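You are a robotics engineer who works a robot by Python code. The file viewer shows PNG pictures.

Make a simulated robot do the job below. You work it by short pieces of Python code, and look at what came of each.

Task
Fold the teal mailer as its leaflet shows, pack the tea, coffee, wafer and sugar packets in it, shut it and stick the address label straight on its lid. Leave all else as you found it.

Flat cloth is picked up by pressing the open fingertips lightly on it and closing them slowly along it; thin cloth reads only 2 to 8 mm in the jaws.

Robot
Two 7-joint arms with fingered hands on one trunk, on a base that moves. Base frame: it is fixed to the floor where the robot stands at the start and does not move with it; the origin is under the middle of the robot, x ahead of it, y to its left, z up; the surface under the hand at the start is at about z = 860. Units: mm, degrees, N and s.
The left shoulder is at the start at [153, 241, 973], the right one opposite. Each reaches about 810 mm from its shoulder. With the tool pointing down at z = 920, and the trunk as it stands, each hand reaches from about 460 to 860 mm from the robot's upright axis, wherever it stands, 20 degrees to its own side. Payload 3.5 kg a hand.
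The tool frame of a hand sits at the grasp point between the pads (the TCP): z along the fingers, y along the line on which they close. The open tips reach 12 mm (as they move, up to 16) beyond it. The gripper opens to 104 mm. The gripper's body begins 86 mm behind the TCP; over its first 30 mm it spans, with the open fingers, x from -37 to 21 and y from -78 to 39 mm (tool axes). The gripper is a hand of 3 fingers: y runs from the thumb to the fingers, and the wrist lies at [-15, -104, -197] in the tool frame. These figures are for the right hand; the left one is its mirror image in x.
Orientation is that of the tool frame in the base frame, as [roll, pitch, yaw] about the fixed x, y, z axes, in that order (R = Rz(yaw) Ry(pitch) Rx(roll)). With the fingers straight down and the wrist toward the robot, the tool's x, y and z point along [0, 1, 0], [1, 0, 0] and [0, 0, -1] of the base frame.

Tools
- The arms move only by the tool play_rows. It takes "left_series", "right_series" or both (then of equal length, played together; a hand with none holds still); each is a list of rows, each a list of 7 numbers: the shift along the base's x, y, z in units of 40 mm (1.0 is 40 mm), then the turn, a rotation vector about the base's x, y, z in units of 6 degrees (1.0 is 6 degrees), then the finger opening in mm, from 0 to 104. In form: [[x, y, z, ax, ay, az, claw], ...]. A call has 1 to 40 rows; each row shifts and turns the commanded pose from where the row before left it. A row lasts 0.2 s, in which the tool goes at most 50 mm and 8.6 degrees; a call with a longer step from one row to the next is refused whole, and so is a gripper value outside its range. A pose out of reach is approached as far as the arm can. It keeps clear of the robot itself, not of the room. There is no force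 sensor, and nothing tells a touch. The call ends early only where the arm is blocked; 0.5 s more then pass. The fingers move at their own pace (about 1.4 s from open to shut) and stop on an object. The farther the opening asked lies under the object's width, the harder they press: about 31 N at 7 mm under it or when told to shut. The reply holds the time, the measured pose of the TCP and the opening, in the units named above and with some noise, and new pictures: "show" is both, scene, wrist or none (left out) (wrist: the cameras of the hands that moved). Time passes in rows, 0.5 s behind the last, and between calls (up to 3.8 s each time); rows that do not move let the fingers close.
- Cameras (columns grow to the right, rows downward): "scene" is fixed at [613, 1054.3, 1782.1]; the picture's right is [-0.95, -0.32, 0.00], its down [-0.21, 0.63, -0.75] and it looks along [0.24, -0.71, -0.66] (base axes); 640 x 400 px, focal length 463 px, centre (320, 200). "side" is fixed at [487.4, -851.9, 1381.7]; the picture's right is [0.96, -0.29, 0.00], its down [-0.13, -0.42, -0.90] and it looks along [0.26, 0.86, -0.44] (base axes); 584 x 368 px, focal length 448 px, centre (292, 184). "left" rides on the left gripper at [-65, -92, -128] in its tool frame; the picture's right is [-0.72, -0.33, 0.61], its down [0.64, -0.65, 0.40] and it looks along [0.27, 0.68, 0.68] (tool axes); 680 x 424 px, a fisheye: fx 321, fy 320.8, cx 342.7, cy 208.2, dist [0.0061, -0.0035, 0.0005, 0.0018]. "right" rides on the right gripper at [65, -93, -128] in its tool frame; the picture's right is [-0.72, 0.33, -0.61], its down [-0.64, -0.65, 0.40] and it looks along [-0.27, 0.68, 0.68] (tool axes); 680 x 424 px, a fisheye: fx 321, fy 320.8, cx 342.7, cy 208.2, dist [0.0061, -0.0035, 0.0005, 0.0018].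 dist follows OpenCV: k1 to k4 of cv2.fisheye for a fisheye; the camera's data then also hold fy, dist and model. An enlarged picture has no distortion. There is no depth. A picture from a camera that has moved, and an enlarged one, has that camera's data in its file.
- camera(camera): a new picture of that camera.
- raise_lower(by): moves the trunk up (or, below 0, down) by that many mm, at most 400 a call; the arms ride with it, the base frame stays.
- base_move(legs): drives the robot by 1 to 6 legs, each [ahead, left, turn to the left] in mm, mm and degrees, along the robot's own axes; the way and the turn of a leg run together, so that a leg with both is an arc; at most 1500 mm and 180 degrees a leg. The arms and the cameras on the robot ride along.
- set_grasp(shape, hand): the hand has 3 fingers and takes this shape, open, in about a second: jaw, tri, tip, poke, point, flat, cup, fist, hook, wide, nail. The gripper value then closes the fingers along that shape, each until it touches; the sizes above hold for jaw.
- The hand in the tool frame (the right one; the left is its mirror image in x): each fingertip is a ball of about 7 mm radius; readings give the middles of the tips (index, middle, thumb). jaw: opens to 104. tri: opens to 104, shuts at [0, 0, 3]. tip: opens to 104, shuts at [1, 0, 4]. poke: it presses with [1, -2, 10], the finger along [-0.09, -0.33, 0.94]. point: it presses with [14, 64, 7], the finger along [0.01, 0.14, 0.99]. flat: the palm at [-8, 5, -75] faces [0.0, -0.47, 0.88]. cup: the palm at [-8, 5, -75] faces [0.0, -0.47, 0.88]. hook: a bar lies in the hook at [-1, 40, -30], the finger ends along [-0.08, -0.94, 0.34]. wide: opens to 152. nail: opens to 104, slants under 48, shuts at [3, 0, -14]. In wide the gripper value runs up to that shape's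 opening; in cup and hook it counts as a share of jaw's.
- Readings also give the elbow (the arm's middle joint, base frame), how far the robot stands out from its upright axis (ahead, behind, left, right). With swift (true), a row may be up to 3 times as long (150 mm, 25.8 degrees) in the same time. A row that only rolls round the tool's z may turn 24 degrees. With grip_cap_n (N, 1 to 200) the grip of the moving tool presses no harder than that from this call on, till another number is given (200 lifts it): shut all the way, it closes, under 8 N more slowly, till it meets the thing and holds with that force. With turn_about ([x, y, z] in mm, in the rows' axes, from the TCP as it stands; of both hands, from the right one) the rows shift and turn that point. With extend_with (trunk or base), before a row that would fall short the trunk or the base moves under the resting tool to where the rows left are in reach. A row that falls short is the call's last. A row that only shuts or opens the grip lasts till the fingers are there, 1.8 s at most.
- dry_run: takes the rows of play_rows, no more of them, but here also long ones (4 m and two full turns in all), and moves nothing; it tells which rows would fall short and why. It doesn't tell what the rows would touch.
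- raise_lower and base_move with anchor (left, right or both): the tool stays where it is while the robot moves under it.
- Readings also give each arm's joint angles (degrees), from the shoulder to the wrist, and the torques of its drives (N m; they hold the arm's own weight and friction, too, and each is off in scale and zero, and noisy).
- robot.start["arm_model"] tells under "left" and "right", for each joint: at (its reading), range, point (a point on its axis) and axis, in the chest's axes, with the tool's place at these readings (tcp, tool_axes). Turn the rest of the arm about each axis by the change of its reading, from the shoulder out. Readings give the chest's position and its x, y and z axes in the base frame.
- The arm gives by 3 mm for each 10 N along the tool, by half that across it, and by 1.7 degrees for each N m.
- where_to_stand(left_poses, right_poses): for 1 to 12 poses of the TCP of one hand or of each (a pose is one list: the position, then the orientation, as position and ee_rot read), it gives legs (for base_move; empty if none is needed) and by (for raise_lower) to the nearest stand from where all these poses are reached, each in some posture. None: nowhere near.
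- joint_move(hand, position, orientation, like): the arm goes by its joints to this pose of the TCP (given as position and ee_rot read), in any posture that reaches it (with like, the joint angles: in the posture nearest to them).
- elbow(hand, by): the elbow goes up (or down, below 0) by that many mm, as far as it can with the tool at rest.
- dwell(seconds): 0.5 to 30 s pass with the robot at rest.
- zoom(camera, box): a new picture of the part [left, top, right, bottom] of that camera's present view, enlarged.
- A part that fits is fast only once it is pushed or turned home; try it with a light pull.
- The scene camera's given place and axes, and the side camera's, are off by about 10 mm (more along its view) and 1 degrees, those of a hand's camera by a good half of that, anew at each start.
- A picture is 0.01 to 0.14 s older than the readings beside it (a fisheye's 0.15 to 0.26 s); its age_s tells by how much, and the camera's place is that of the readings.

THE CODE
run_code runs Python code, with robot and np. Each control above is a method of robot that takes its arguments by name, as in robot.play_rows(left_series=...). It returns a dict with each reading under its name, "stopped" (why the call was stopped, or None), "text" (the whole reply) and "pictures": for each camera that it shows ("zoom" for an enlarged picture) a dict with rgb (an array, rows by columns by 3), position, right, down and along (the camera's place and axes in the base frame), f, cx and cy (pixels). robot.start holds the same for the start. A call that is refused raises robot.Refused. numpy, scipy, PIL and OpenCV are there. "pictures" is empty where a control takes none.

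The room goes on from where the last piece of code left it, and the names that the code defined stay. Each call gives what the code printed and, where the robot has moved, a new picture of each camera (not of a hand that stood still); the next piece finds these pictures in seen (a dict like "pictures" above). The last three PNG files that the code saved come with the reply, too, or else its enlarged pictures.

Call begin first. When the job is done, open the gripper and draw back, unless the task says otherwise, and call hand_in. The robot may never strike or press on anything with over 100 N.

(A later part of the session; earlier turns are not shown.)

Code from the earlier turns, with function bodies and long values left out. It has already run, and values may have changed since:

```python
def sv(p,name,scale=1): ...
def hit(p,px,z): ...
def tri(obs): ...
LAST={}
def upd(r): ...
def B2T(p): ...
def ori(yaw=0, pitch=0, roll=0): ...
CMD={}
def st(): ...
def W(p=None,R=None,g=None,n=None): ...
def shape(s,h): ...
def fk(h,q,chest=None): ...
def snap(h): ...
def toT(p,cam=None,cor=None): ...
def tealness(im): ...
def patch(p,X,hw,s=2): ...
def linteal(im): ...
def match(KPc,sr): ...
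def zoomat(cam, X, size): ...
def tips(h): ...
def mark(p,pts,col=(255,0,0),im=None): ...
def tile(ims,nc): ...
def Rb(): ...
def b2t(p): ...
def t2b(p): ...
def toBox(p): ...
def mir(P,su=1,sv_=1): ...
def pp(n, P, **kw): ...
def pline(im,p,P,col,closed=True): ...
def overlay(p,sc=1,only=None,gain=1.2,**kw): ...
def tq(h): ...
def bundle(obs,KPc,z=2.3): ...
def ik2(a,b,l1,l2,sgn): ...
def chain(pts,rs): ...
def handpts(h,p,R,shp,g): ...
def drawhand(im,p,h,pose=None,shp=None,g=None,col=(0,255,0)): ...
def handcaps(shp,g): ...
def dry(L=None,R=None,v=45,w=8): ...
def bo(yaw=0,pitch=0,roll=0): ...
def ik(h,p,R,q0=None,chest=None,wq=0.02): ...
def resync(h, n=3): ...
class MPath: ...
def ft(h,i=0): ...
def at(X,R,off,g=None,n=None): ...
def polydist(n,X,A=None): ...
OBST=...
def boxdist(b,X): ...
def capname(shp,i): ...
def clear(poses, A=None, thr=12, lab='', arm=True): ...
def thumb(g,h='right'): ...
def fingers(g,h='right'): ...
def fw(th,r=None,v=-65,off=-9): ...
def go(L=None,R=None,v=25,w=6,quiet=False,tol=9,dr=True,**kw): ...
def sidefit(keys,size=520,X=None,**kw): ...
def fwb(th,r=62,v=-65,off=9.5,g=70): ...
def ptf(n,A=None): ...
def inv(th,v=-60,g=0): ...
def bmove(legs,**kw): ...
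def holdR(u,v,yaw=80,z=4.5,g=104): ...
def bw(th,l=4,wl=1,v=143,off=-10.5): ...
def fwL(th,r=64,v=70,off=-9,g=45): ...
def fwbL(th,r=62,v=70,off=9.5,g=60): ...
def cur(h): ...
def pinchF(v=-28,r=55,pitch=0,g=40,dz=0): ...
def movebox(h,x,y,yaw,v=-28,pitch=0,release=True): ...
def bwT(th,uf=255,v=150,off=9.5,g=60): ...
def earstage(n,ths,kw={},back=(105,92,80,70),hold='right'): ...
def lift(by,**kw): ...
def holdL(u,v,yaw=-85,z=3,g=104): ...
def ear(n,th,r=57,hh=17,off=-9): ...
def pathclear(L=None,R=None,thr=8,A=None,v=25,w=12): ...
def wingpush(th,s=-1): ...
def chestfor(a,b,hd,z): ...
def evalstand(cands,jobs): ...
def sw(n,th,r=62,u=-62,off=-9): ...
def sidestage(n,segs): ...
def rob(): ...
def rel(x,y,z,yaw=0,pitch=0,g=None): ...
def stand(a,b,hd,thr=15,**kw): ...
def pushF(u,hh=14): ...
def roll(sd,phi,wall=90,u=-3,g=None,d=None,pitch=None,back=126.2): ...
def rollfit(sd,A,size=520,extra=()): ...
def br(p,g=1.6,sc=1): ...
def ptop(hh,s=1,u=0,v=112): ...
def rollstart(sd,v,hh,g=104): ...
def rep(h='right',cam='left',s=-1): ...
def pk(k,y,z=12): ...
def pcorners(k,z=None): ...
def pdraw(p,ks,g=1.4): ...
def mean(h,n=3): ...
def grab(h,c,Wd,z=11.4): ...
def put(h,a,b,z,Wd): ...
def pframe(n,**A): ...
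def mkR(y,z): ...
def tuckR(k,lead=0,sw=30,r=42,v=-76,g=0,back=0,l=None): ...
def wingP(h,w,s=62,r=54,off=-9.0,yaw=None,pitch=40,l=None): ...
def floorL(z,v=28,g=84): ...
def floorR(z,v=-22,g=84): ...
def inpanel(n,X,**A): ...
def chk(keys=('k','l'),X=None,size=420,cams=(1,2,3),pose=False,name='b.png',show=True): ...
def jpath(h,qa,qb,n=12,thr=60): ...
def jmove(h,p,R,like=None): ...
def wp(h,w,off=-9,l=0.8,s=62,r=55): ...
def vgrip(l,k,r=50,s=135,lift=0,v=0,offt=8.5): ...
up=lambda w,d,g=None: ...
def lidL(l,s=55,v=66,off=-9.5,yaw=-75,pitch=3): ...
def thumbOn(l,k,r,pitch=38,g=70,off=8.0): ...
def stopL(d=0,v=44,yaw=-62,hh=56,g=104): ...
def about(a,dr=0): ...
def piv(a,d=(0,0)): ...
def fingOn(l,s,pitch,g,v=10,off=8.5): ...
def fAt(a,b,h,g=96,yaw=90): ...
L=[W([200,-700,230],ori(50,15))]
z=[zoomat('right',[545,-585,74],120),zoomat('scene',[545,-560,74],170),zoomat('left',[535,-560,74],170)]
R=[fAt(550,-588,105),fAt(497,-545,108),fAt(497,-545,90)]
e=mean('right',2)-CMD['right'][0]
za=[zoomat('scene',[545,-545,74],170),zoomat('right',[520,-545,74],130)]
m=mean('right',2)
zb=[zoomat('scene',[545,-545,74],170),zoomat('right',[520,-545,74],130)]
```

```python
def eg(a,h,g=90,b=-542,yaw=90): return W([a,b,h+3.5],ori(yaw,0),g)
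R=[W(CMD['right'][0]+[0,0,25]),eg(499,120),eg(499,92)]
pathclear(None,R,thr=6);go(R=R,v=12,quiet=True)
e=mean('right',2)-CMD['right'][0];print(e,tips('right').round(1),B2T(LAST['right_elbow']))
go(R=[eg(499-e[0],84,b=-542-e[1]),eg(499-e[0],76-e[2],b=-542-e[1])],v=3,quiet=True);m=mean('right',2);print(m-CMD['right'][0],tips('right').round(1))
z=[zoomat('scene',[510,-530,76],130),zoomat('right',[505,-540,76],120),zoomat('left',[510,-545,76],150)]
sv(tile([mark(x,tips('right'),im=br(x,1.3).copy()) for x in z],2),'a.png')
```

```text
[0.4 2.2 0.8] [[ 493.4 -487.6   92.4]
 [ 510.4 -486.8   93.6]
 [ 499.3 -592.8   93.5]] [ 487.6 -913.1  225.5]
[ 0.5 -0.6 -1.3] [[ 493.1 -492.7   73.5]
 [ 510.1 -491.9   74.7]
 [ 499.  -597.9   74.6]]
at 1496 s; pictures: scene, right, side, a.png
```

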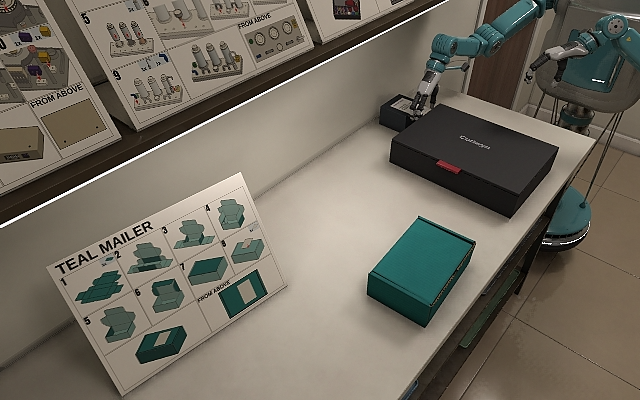

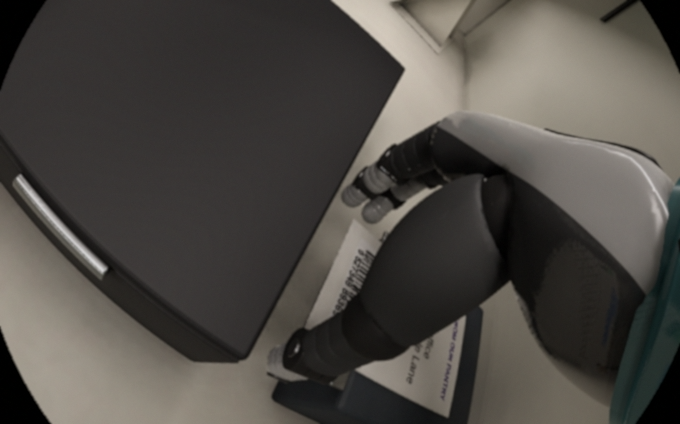

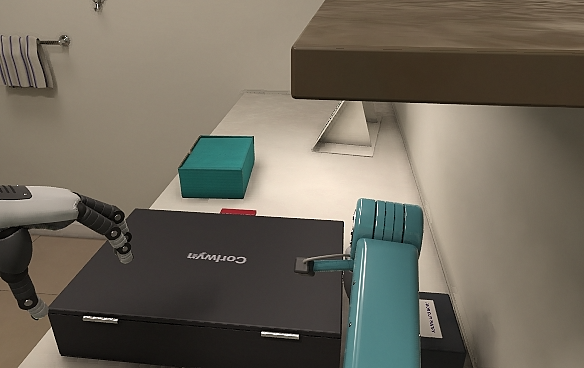

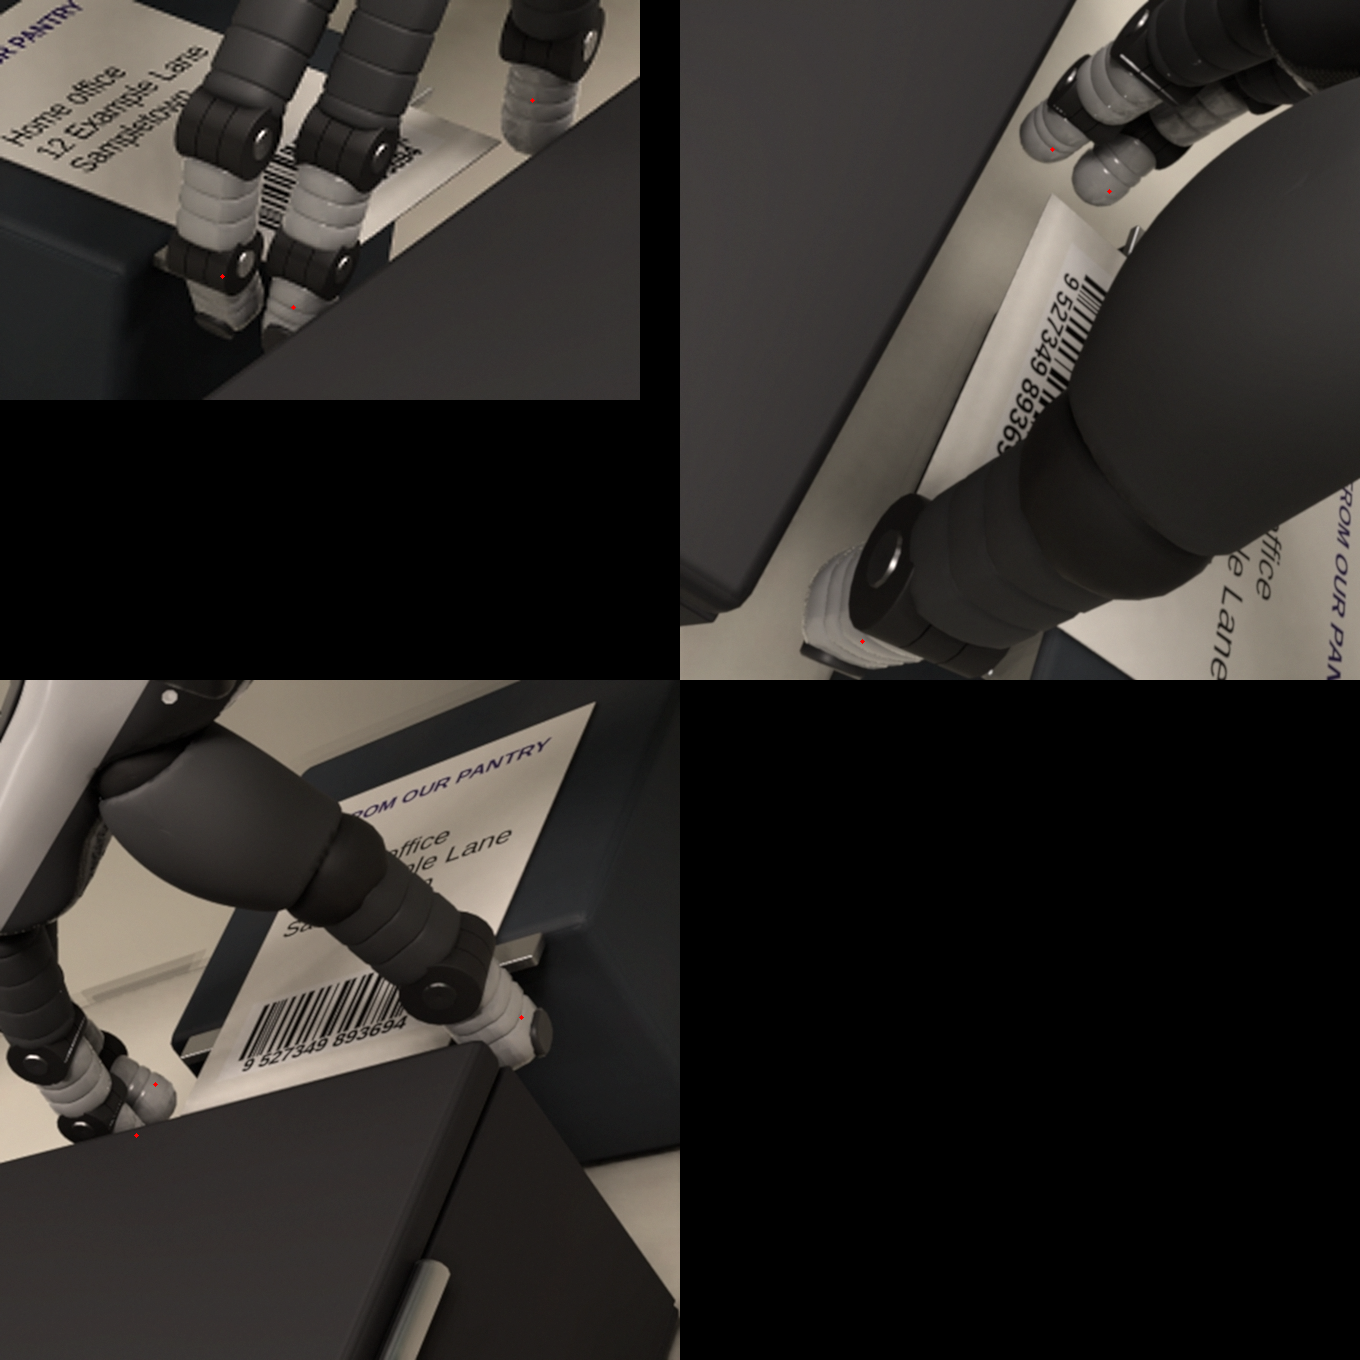

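```python
zr=z[1]
for n,px,hh in[('index',(368,135),72.5),('middle',(422,177),73.5),('cornerL',(373,194),74.5),('edge front',(238,493),74.5),('edge left',(446,252),74.5),('bar',(452,227),73.5)]: print(n,hit(zr,px,hh).round(1))
zs=z[0]
print('scene corner R',hit(zs,(500,141),74),'thumb',hit(zs,(537,122),73))
zl=z[2]
print(tri([(zs,(537,122)),(zl,(510,358))]),tri([(zr,(422,177)),(zl,(148,415))]))
sv(br(zoomat('right',[505,-503,76],50),1.5),'a.png')
```

```text
index [ 491.1 -489.    72.5]
middle [ 507.7 -488.3   73.5]
cornerL [ 497.5 -504.3   74.5]
edge front [ 497.5 -575.7   74.5]
edge left [ 520.1 -502.9   74.5]
bar [ 520.1 -494.3   73.5]
scene corner R [ 495.7 -579.5   74. ] thumb [ 494.7 -593.3   73. ]
(array([ 495.7, -595.1,   72.1]), [0.2624204044336668, 0.2624204044335371]) (array([ 507.3, -489.8,   74.3]), [0.39510355407836883, 0.39510355407847897])
at 1496 s; pictures: a.png
```

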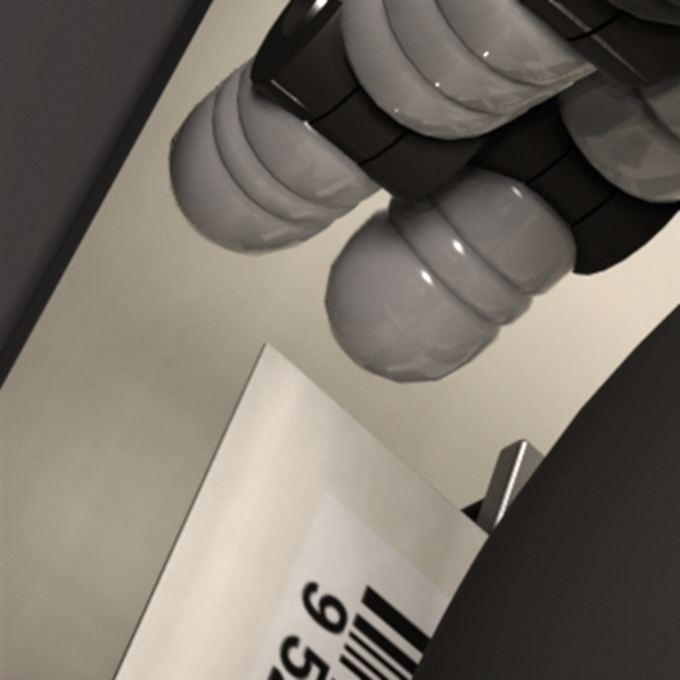

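```python
p0=CMD['right'][0].copy()
go(R=[W(p0+[0,0,1.6],g=81,n=3)],quiet=True,grip_cap_n=8);print(mean('right',2)-CMD['right'][0],tips('right').round(1).tolist())
for d in(3,5.5,7.5):
    go(R=[W(p0+[d,0,1.6],n=2)],quiet=True);m=mean('right',2);print(d,(m-CMD['right'][0]).round(1),tips('right').round(1).tolist(),LAST['right_fingertips'])
z=[zoomat('right',[505,-503,76],60),zoomat('left',[510,-545,76],130),zoomat('scene',[510,-530,76],130)]
sv(tile([br(x,1.4) for x in z],2),'a.png')
```

```text
[ 0.2  0.8 -0.3] [[492.1, -495.9, 75.8], [509.7, -495.5, 76.1], [499.2, -591.3, 77.2]]
3 [-0.3  0.8 -0.8] [[494.7, -495.9, 75.3], [512.3, -495.5, 75.6], [501.8, -591.3, 76.7]] [[6.5, 47.6, 4.2], [-11.1, 48.0, 3.8], [-0.4, -47.8, 2.8]]
5.5 [-1.   1.3 -0.3] [[496.5, -495.4, 75.8], [514.1, -494.9, 76.1], [503.6, -590.8, 77.2]] [[6.5, 47.6, 4.2], [-11.1, 48.0, 3.8], [-0.4, -47.8, 2.8]]
7.5 [-1.   0.7  0.2] [[498.5, -495.9, 76.3], [516.1, -495.5, 76.6], [505.5, -591.3, 77.7]] [[6.5, 47.6, 4.2], [-11.1, 48.0, 3.8], [-0.4, -47.8, 2.8]]
at 1503 s; pictures: scene, right, side, a.png
```

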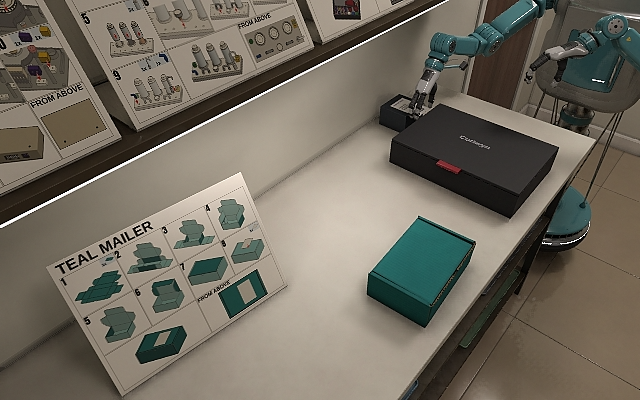

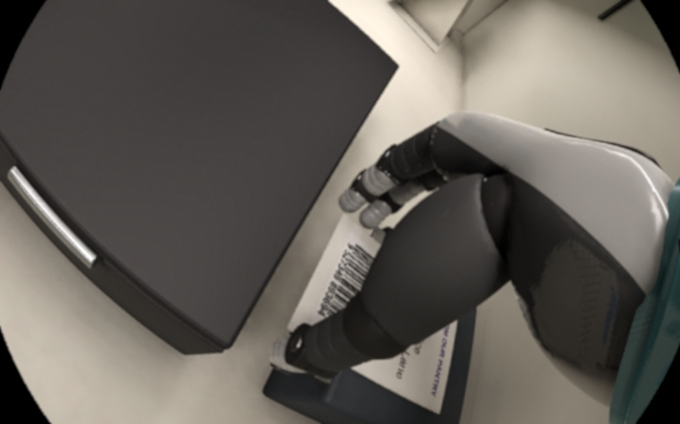

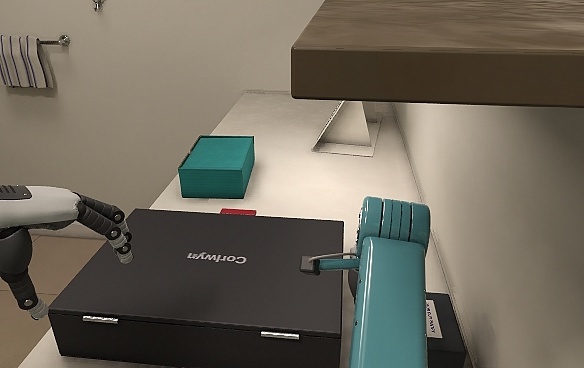

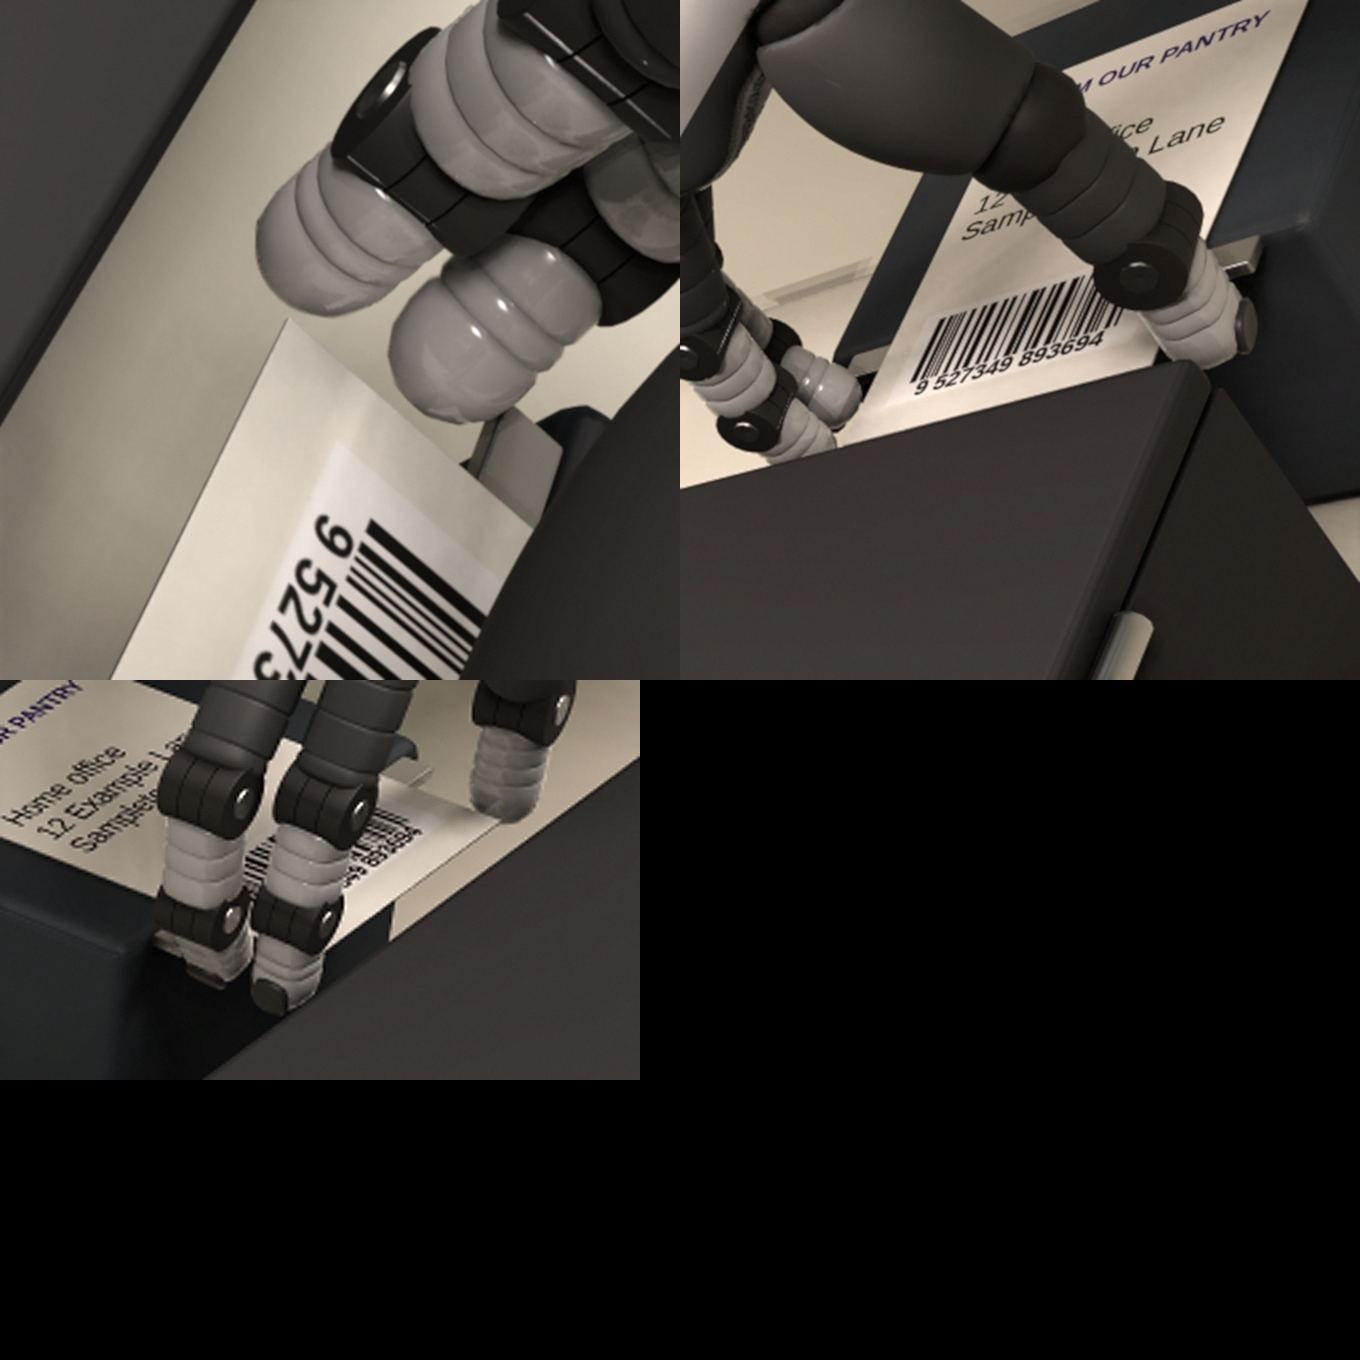

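```python
for d in(9.5,11.5):
    go(R=[W(p0+[d,0,1.2],n=2)],quiet=True);m=mean('right',2);print(d,(m-CMD['right'][0]).round(1),tips('right').round(1).tolist(),LAST['right_fingertips'])
    if LAST['right_fingertips'][1][0]>-10.3: break
z=[zoomat('right',[505,-503,76],60),zoomat('left',[510,-545,76],130),zoomat('scene',[510,-530,76],130)]
sv(tile([br(x,1.4) for x in z],2),'a.png')
```

```text
9.5 [-0.6  0.3  0.5] [[500.9, -496.4, 76.1], [518.3, -495.8, 76.6], [507.0, -592.7, 77.2]] [[6.5, 47.6, 4.2], [-10.9, 48.2, 3.6], [0.7, -48.7, 3.1]]
11.5 [-1.8  0.8  0.3] [[501.4, -495.9, 76.0], [518.9, -496.5, 76.5], [508.7, -592.0, 77.0]] [[6.5, 47.6, 4.2], [-11.0, 46.9, 3.5], [-0.1, -48.5, 3.3]]
at 1506 s; pictures: scene, side, a.png
```

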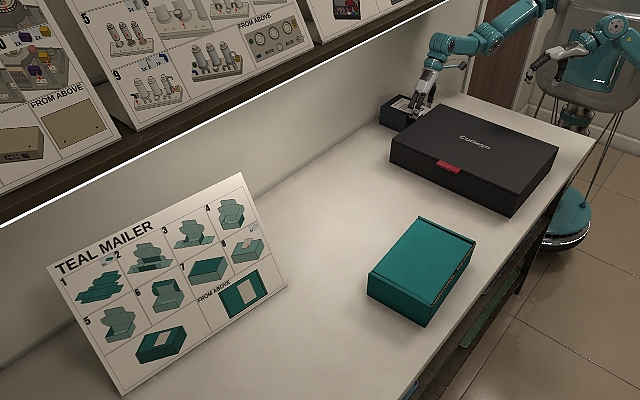

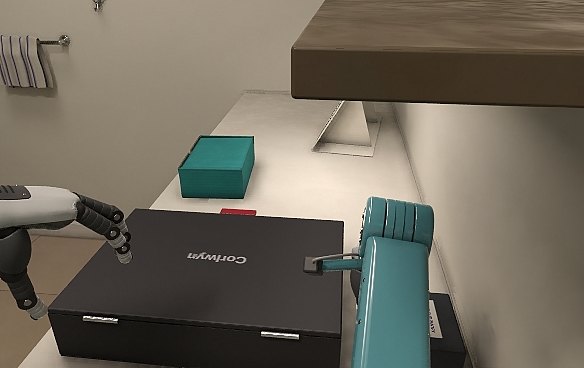

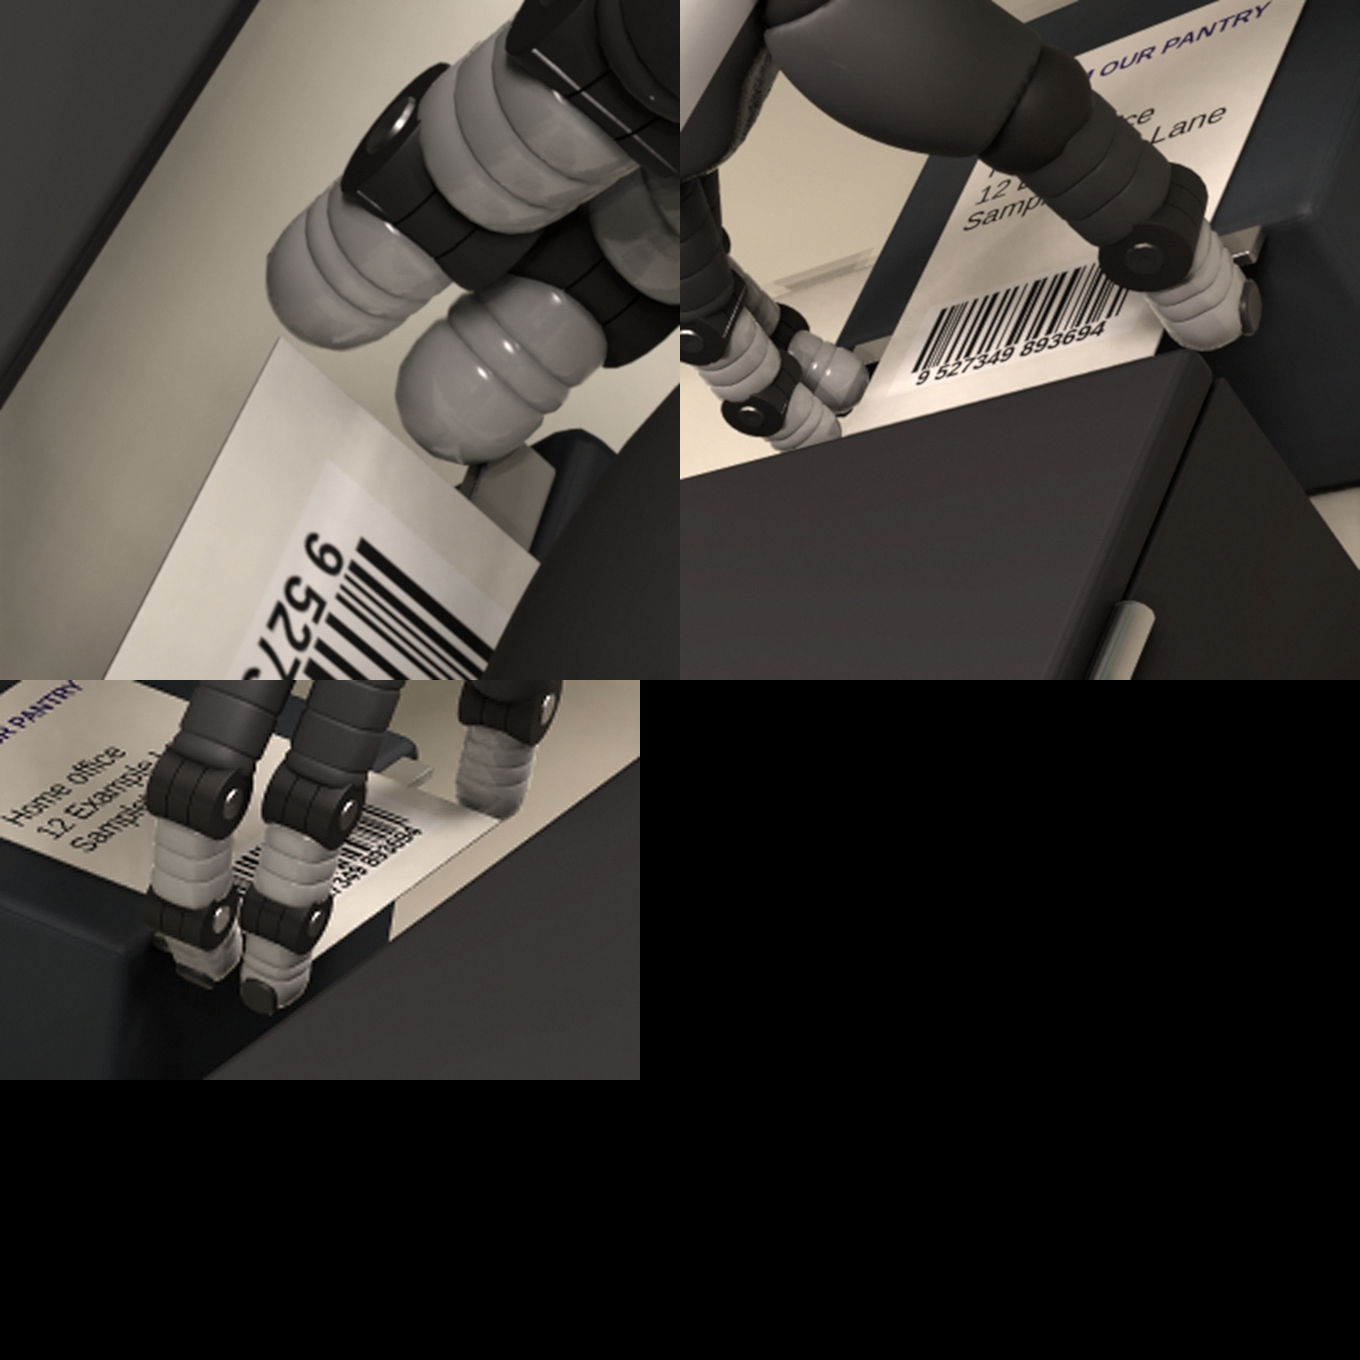

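```python
go(R=[W(p0+[13.5,0,1.0],n=2)],quiet=True);m=mean('right',2);print((m-CMD['right'][0]).round(1),tips('right').round(1).tolist(),LAST['right_fingertips'])
if (m-CMD['right'][0])[0]<-2.3 or LAST['right_fingertips'][1][0]>-10.3:
    go(R=[W(p0+[10.5,0,1.0],n=2)],quiet=True);print('back',mean('right',1)-CMD['right'][0])
go(R=[W(g=74,n=3),W(g=62,n=4),W(n=3)],grip_cap_n=8);m=mean('right',2);print((m-CMD['right'][0]).round(1),tips('right').round(1).tolist(),LAST['right_fingertips'])
z=[zoomat('right',[505,-503,76],60),zoomat('left',[510,-545,76],130),zoomat('scene',[510,-530,76],130),zoomat('right',[540,-545,76],170)]
sv(tile([br(x,1.4) for x in z],2),'a.png')
```

```text
[-4.2  1.3  0.9] [[500.8, -495.4, 76.6], [518.3, -495.9, 77.2], [507.9, -591.7, 77.9]] [[6.5, 47.6, 4.2], [-11.0, 46.9, 3.5], [0.4, -48.8, 2.7]]
back [-1.4  1.2  1.2]
L [ 201.8 -702.1  228.6] ypr [50.  15.1  0.3] gap 81.6 jaw | err [ 1.8 -2.1 -1.4] 0.3deg | q [ 77  16 -54 102  46 -78  31]
R [ 508.3 -543.4   82.9] ypr [90.1  0.2  0.3] gap 71.8 jaw | err [-0.8  0.9  3.2] 0.4deg | q [ 68  18  -9  49  22 -71  -6]
[-0.8  0.9  3.2] [[502.0, -503.1, 79.3], [517.5, -501.9, 79.5], [508.0, -586.2, 79.7]] [[6.2, 40.3, 3.8], [-9.3, 41.4, 3.5], [0.3, -42.8, 3.1]]
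at 1512 s; pictures: scene, right, side, a.png
```

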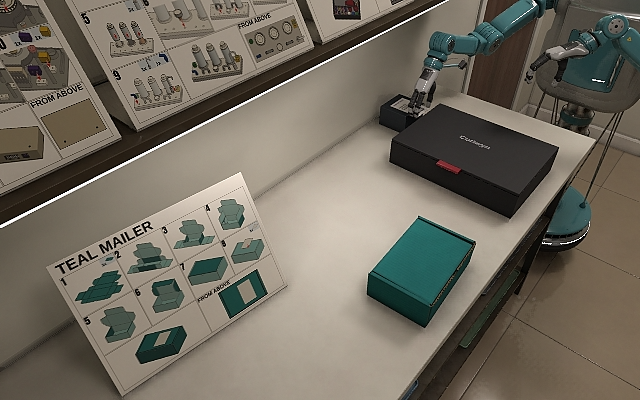

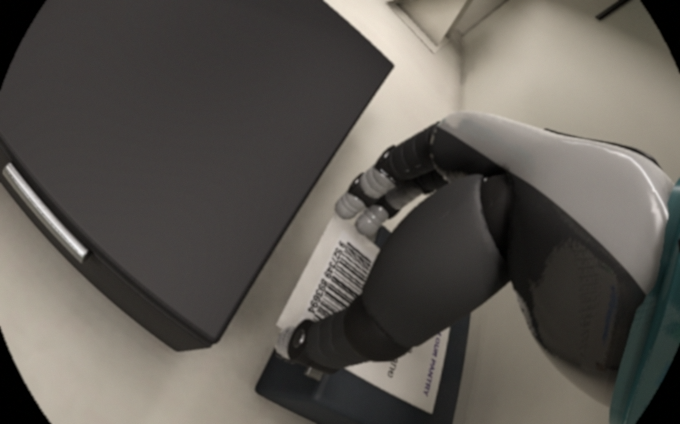

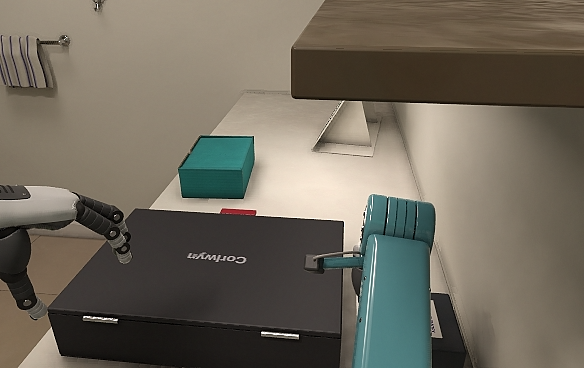

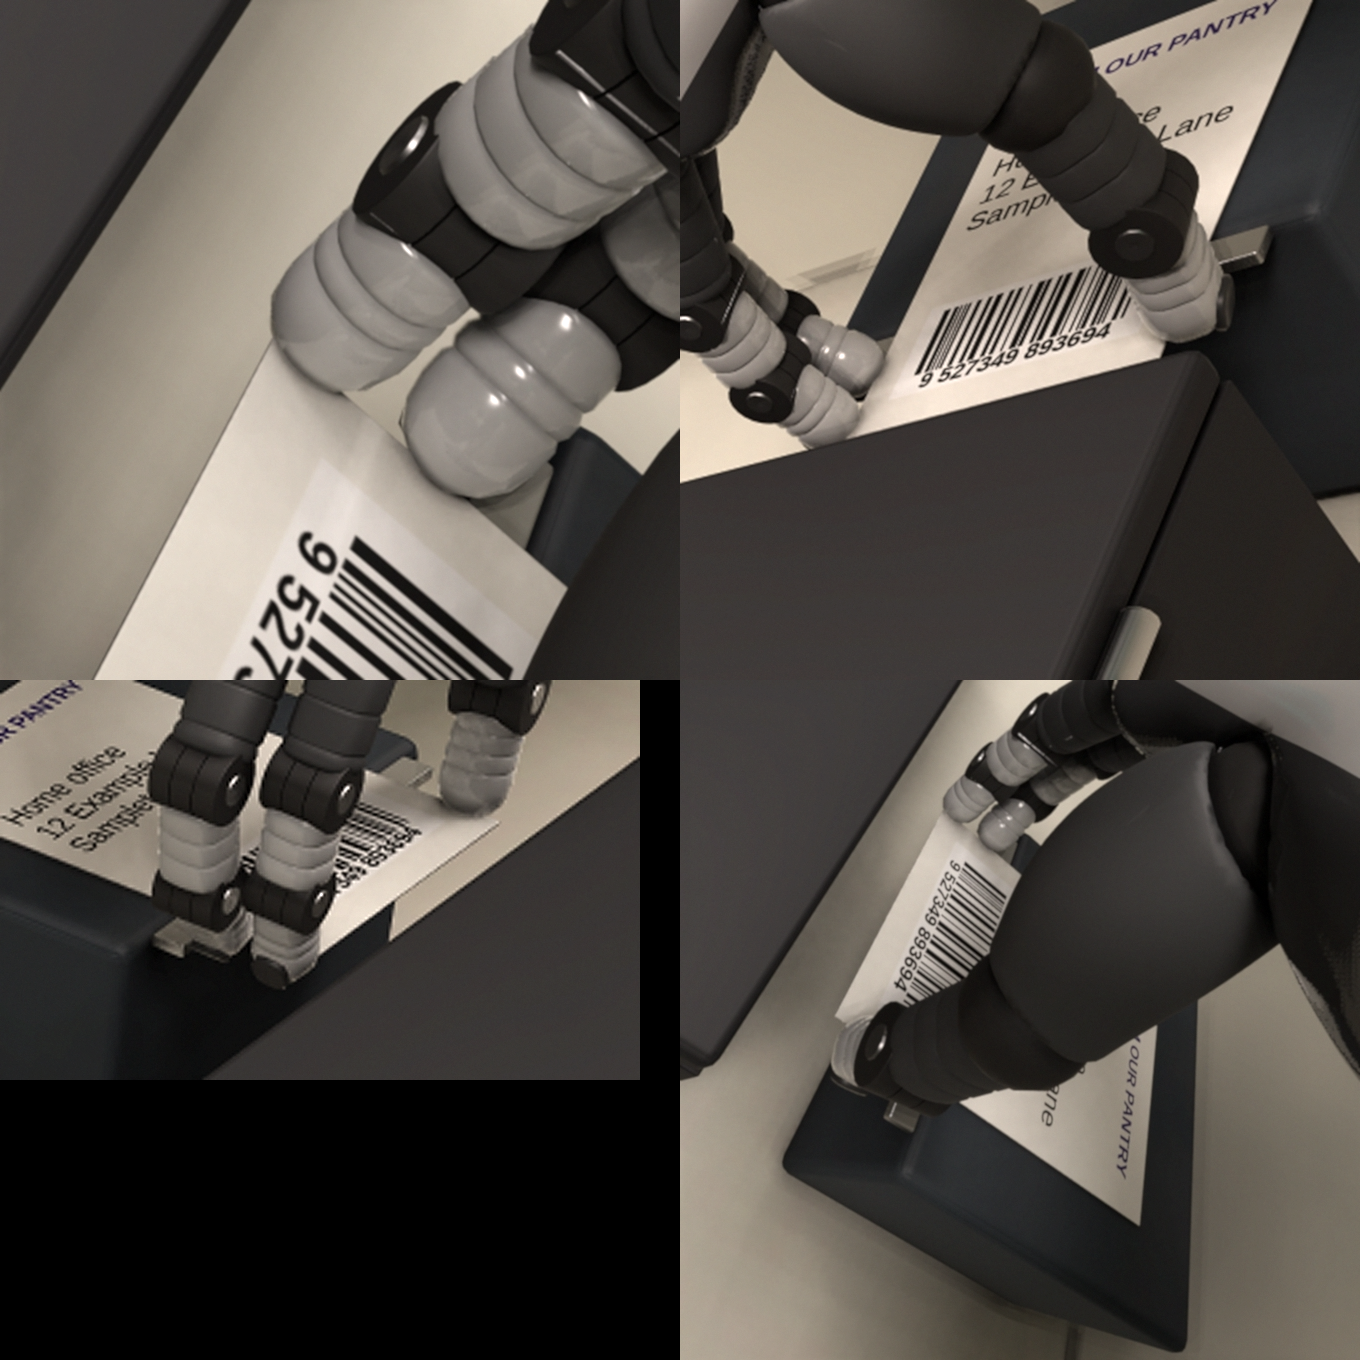

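```python
def tqm(h,n=3):
    T=[];P=[]
    for i in range(n): upd(robot.dwell(seconds=0.5));T.append(tq(h));P.append(tips(h))
    return np.mean(T,0),np.mean(P,0)
t1,P1=tqm('right');print(t1.round(1),P1.round(1).tolist())
go(R=[W(g=80,n=4),W(n=2)],quiet=True);t0,P0_=tqm('right');print(t0.round(1),P0_.round(1).tolist())
go(R=[W(CMD['right'][0]+[-0.5,0,-3.0],n=3)],quiet=True);t0,P0_=tqm('right');print(t0.round(1),P0_.round(1).tolist())
go(R=[W(g=74,n=3),W(g=62,n=4),W(n=3)],grip_cap_n=8);t1,P1=tqm('right');print(t1.round(1),P1.round(1).tolist(),LAST['right_fingertips'])
z=[zoomat('right',[505,-503,76],60),zoomat('left',[510,-545,76],130),zoomat('scene',[510,-530,76],130),zoomat('left',[505,-585,76],45)]
sv(tile([br(x,1.4) for x in z],2),'a.png')
```

```text
[11.6  4.   1.3  4.9 -0.2  0.3  0. ] [[502.1, -503.0, 79.3], [517.4, -502.2, 79.5], [507.9, -585.9, 79.9]]
[13.4  4.6  1.7  6.2 -0.2  0.3  0.1] [[502.5, -496.8, 78.0], [518.7, -494.8, 78.2], [509.2, -591.2, 77.6]]
[14.   4.   1.7  6.5 -0.1  0.6  0.1] [[502.2, -497.6, 73.3], [518.1, -496.0, 73.1], [508.6, -592.1, 72.9]]
L [ 202.  -701.6  228.4] ypr [50.  15.1  0.3] gap 81.6 jaw | err [ 2.  -1.6 -1.6] 0.3deg | q [ 77  16 -54 102  46 -78  31]
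R [ 507.8 -542.8   77. ] ypr [90.2 -0.1  0.3] gap 62.9 jaw | err [-0.8  1.4  0.3] 0.4deg | q [ 67  17  -9  48  22 -70  -6]
[13.6  5.2  1.8  6.5 -0.4  0.5  0. ] [[501.5, -506.7, 73.0], [517.8, -505.8, 72.7], [507.7, -582.3, 74.0]] [[5.8, 37.5, 3.9], [-10.5, 38.3, 4.1], [0.2, -38.5, 2.8]]
at 1525 s; pictures: scene, right, side, a.png
```

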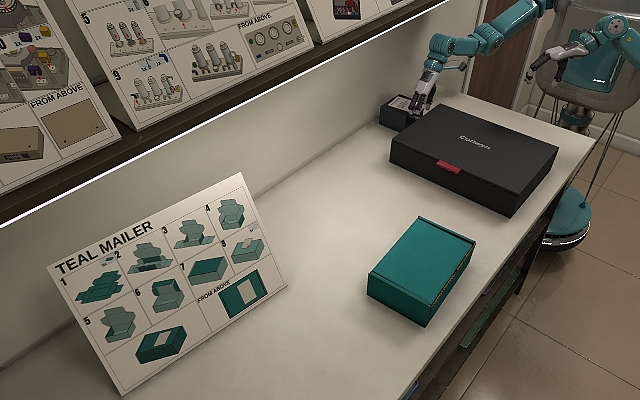

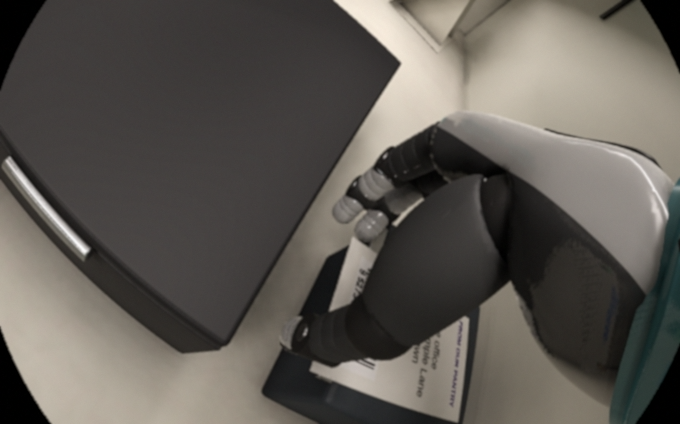

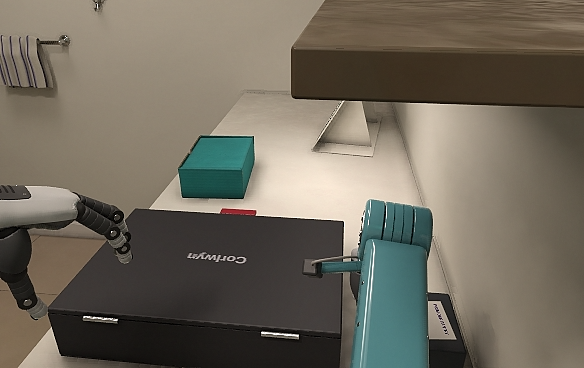

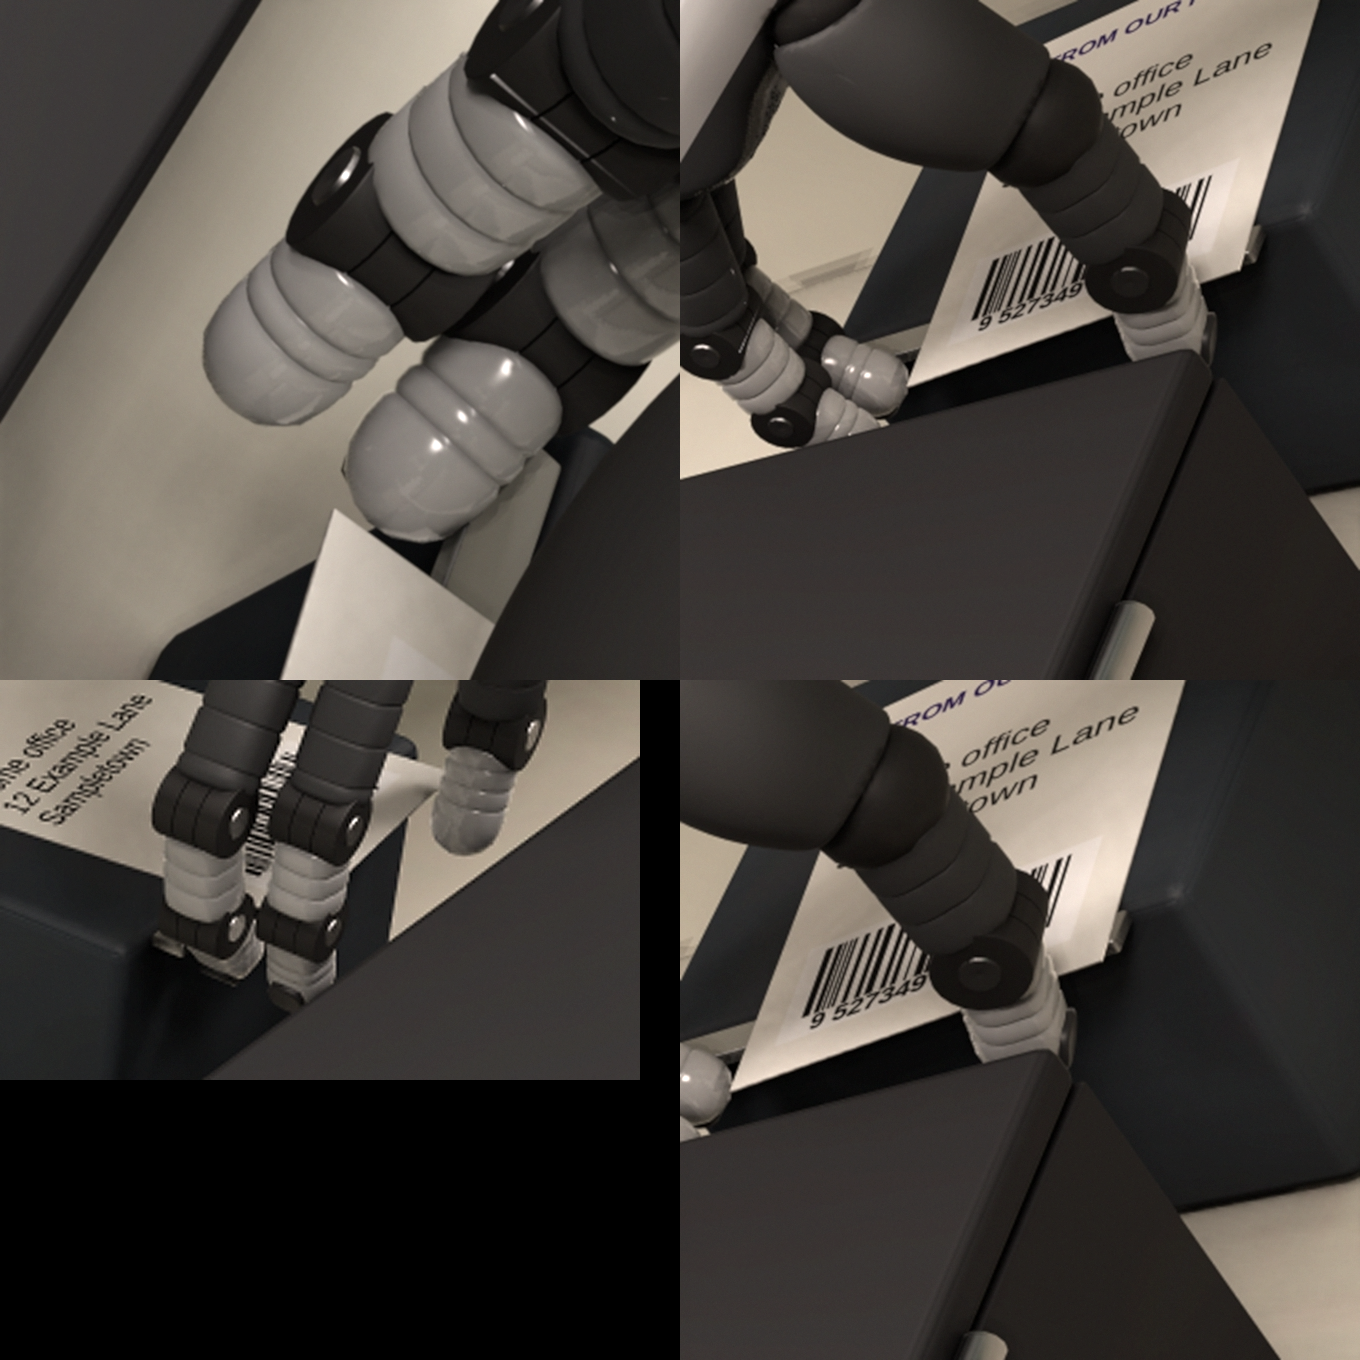

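```python
go(R=[W(CMD['right'][0]+[-7,0,0])],v=3,quiet=True)
go(R=[W(CMD['right'][0]+[0,0,45])],v=8,quiet=True)
go(R=[W([560,-670,130],ori(90,10),80)],v=15,w=4)
z=[zoomat('right',[560,-548,76],170),zoomat('left',[560,-548,76],190),zoomat('scene',[560,-548,76],190)]
sv(tile([br(x,1.3) for x in z],2),'a.png')
```

```text
L [ 202.3 -701.9  228.5] ypr [50.  15.1  0.3] gap 81.6 jaw | err [ 2.3 -1.9 -1.5] 0.3deg | q [ 77  16 -54 102  46 -78  31]
R [ 560.3 -669.8  129.2] ypr [89.8  9.8  0. ] gap 82.1 jaw | err [ 0.3  0.2 -0.8] 0.3deg | q [ 39  30   6 101  31 -86   0]
at 1530 s; pictures: scene, right, side, a.png
```

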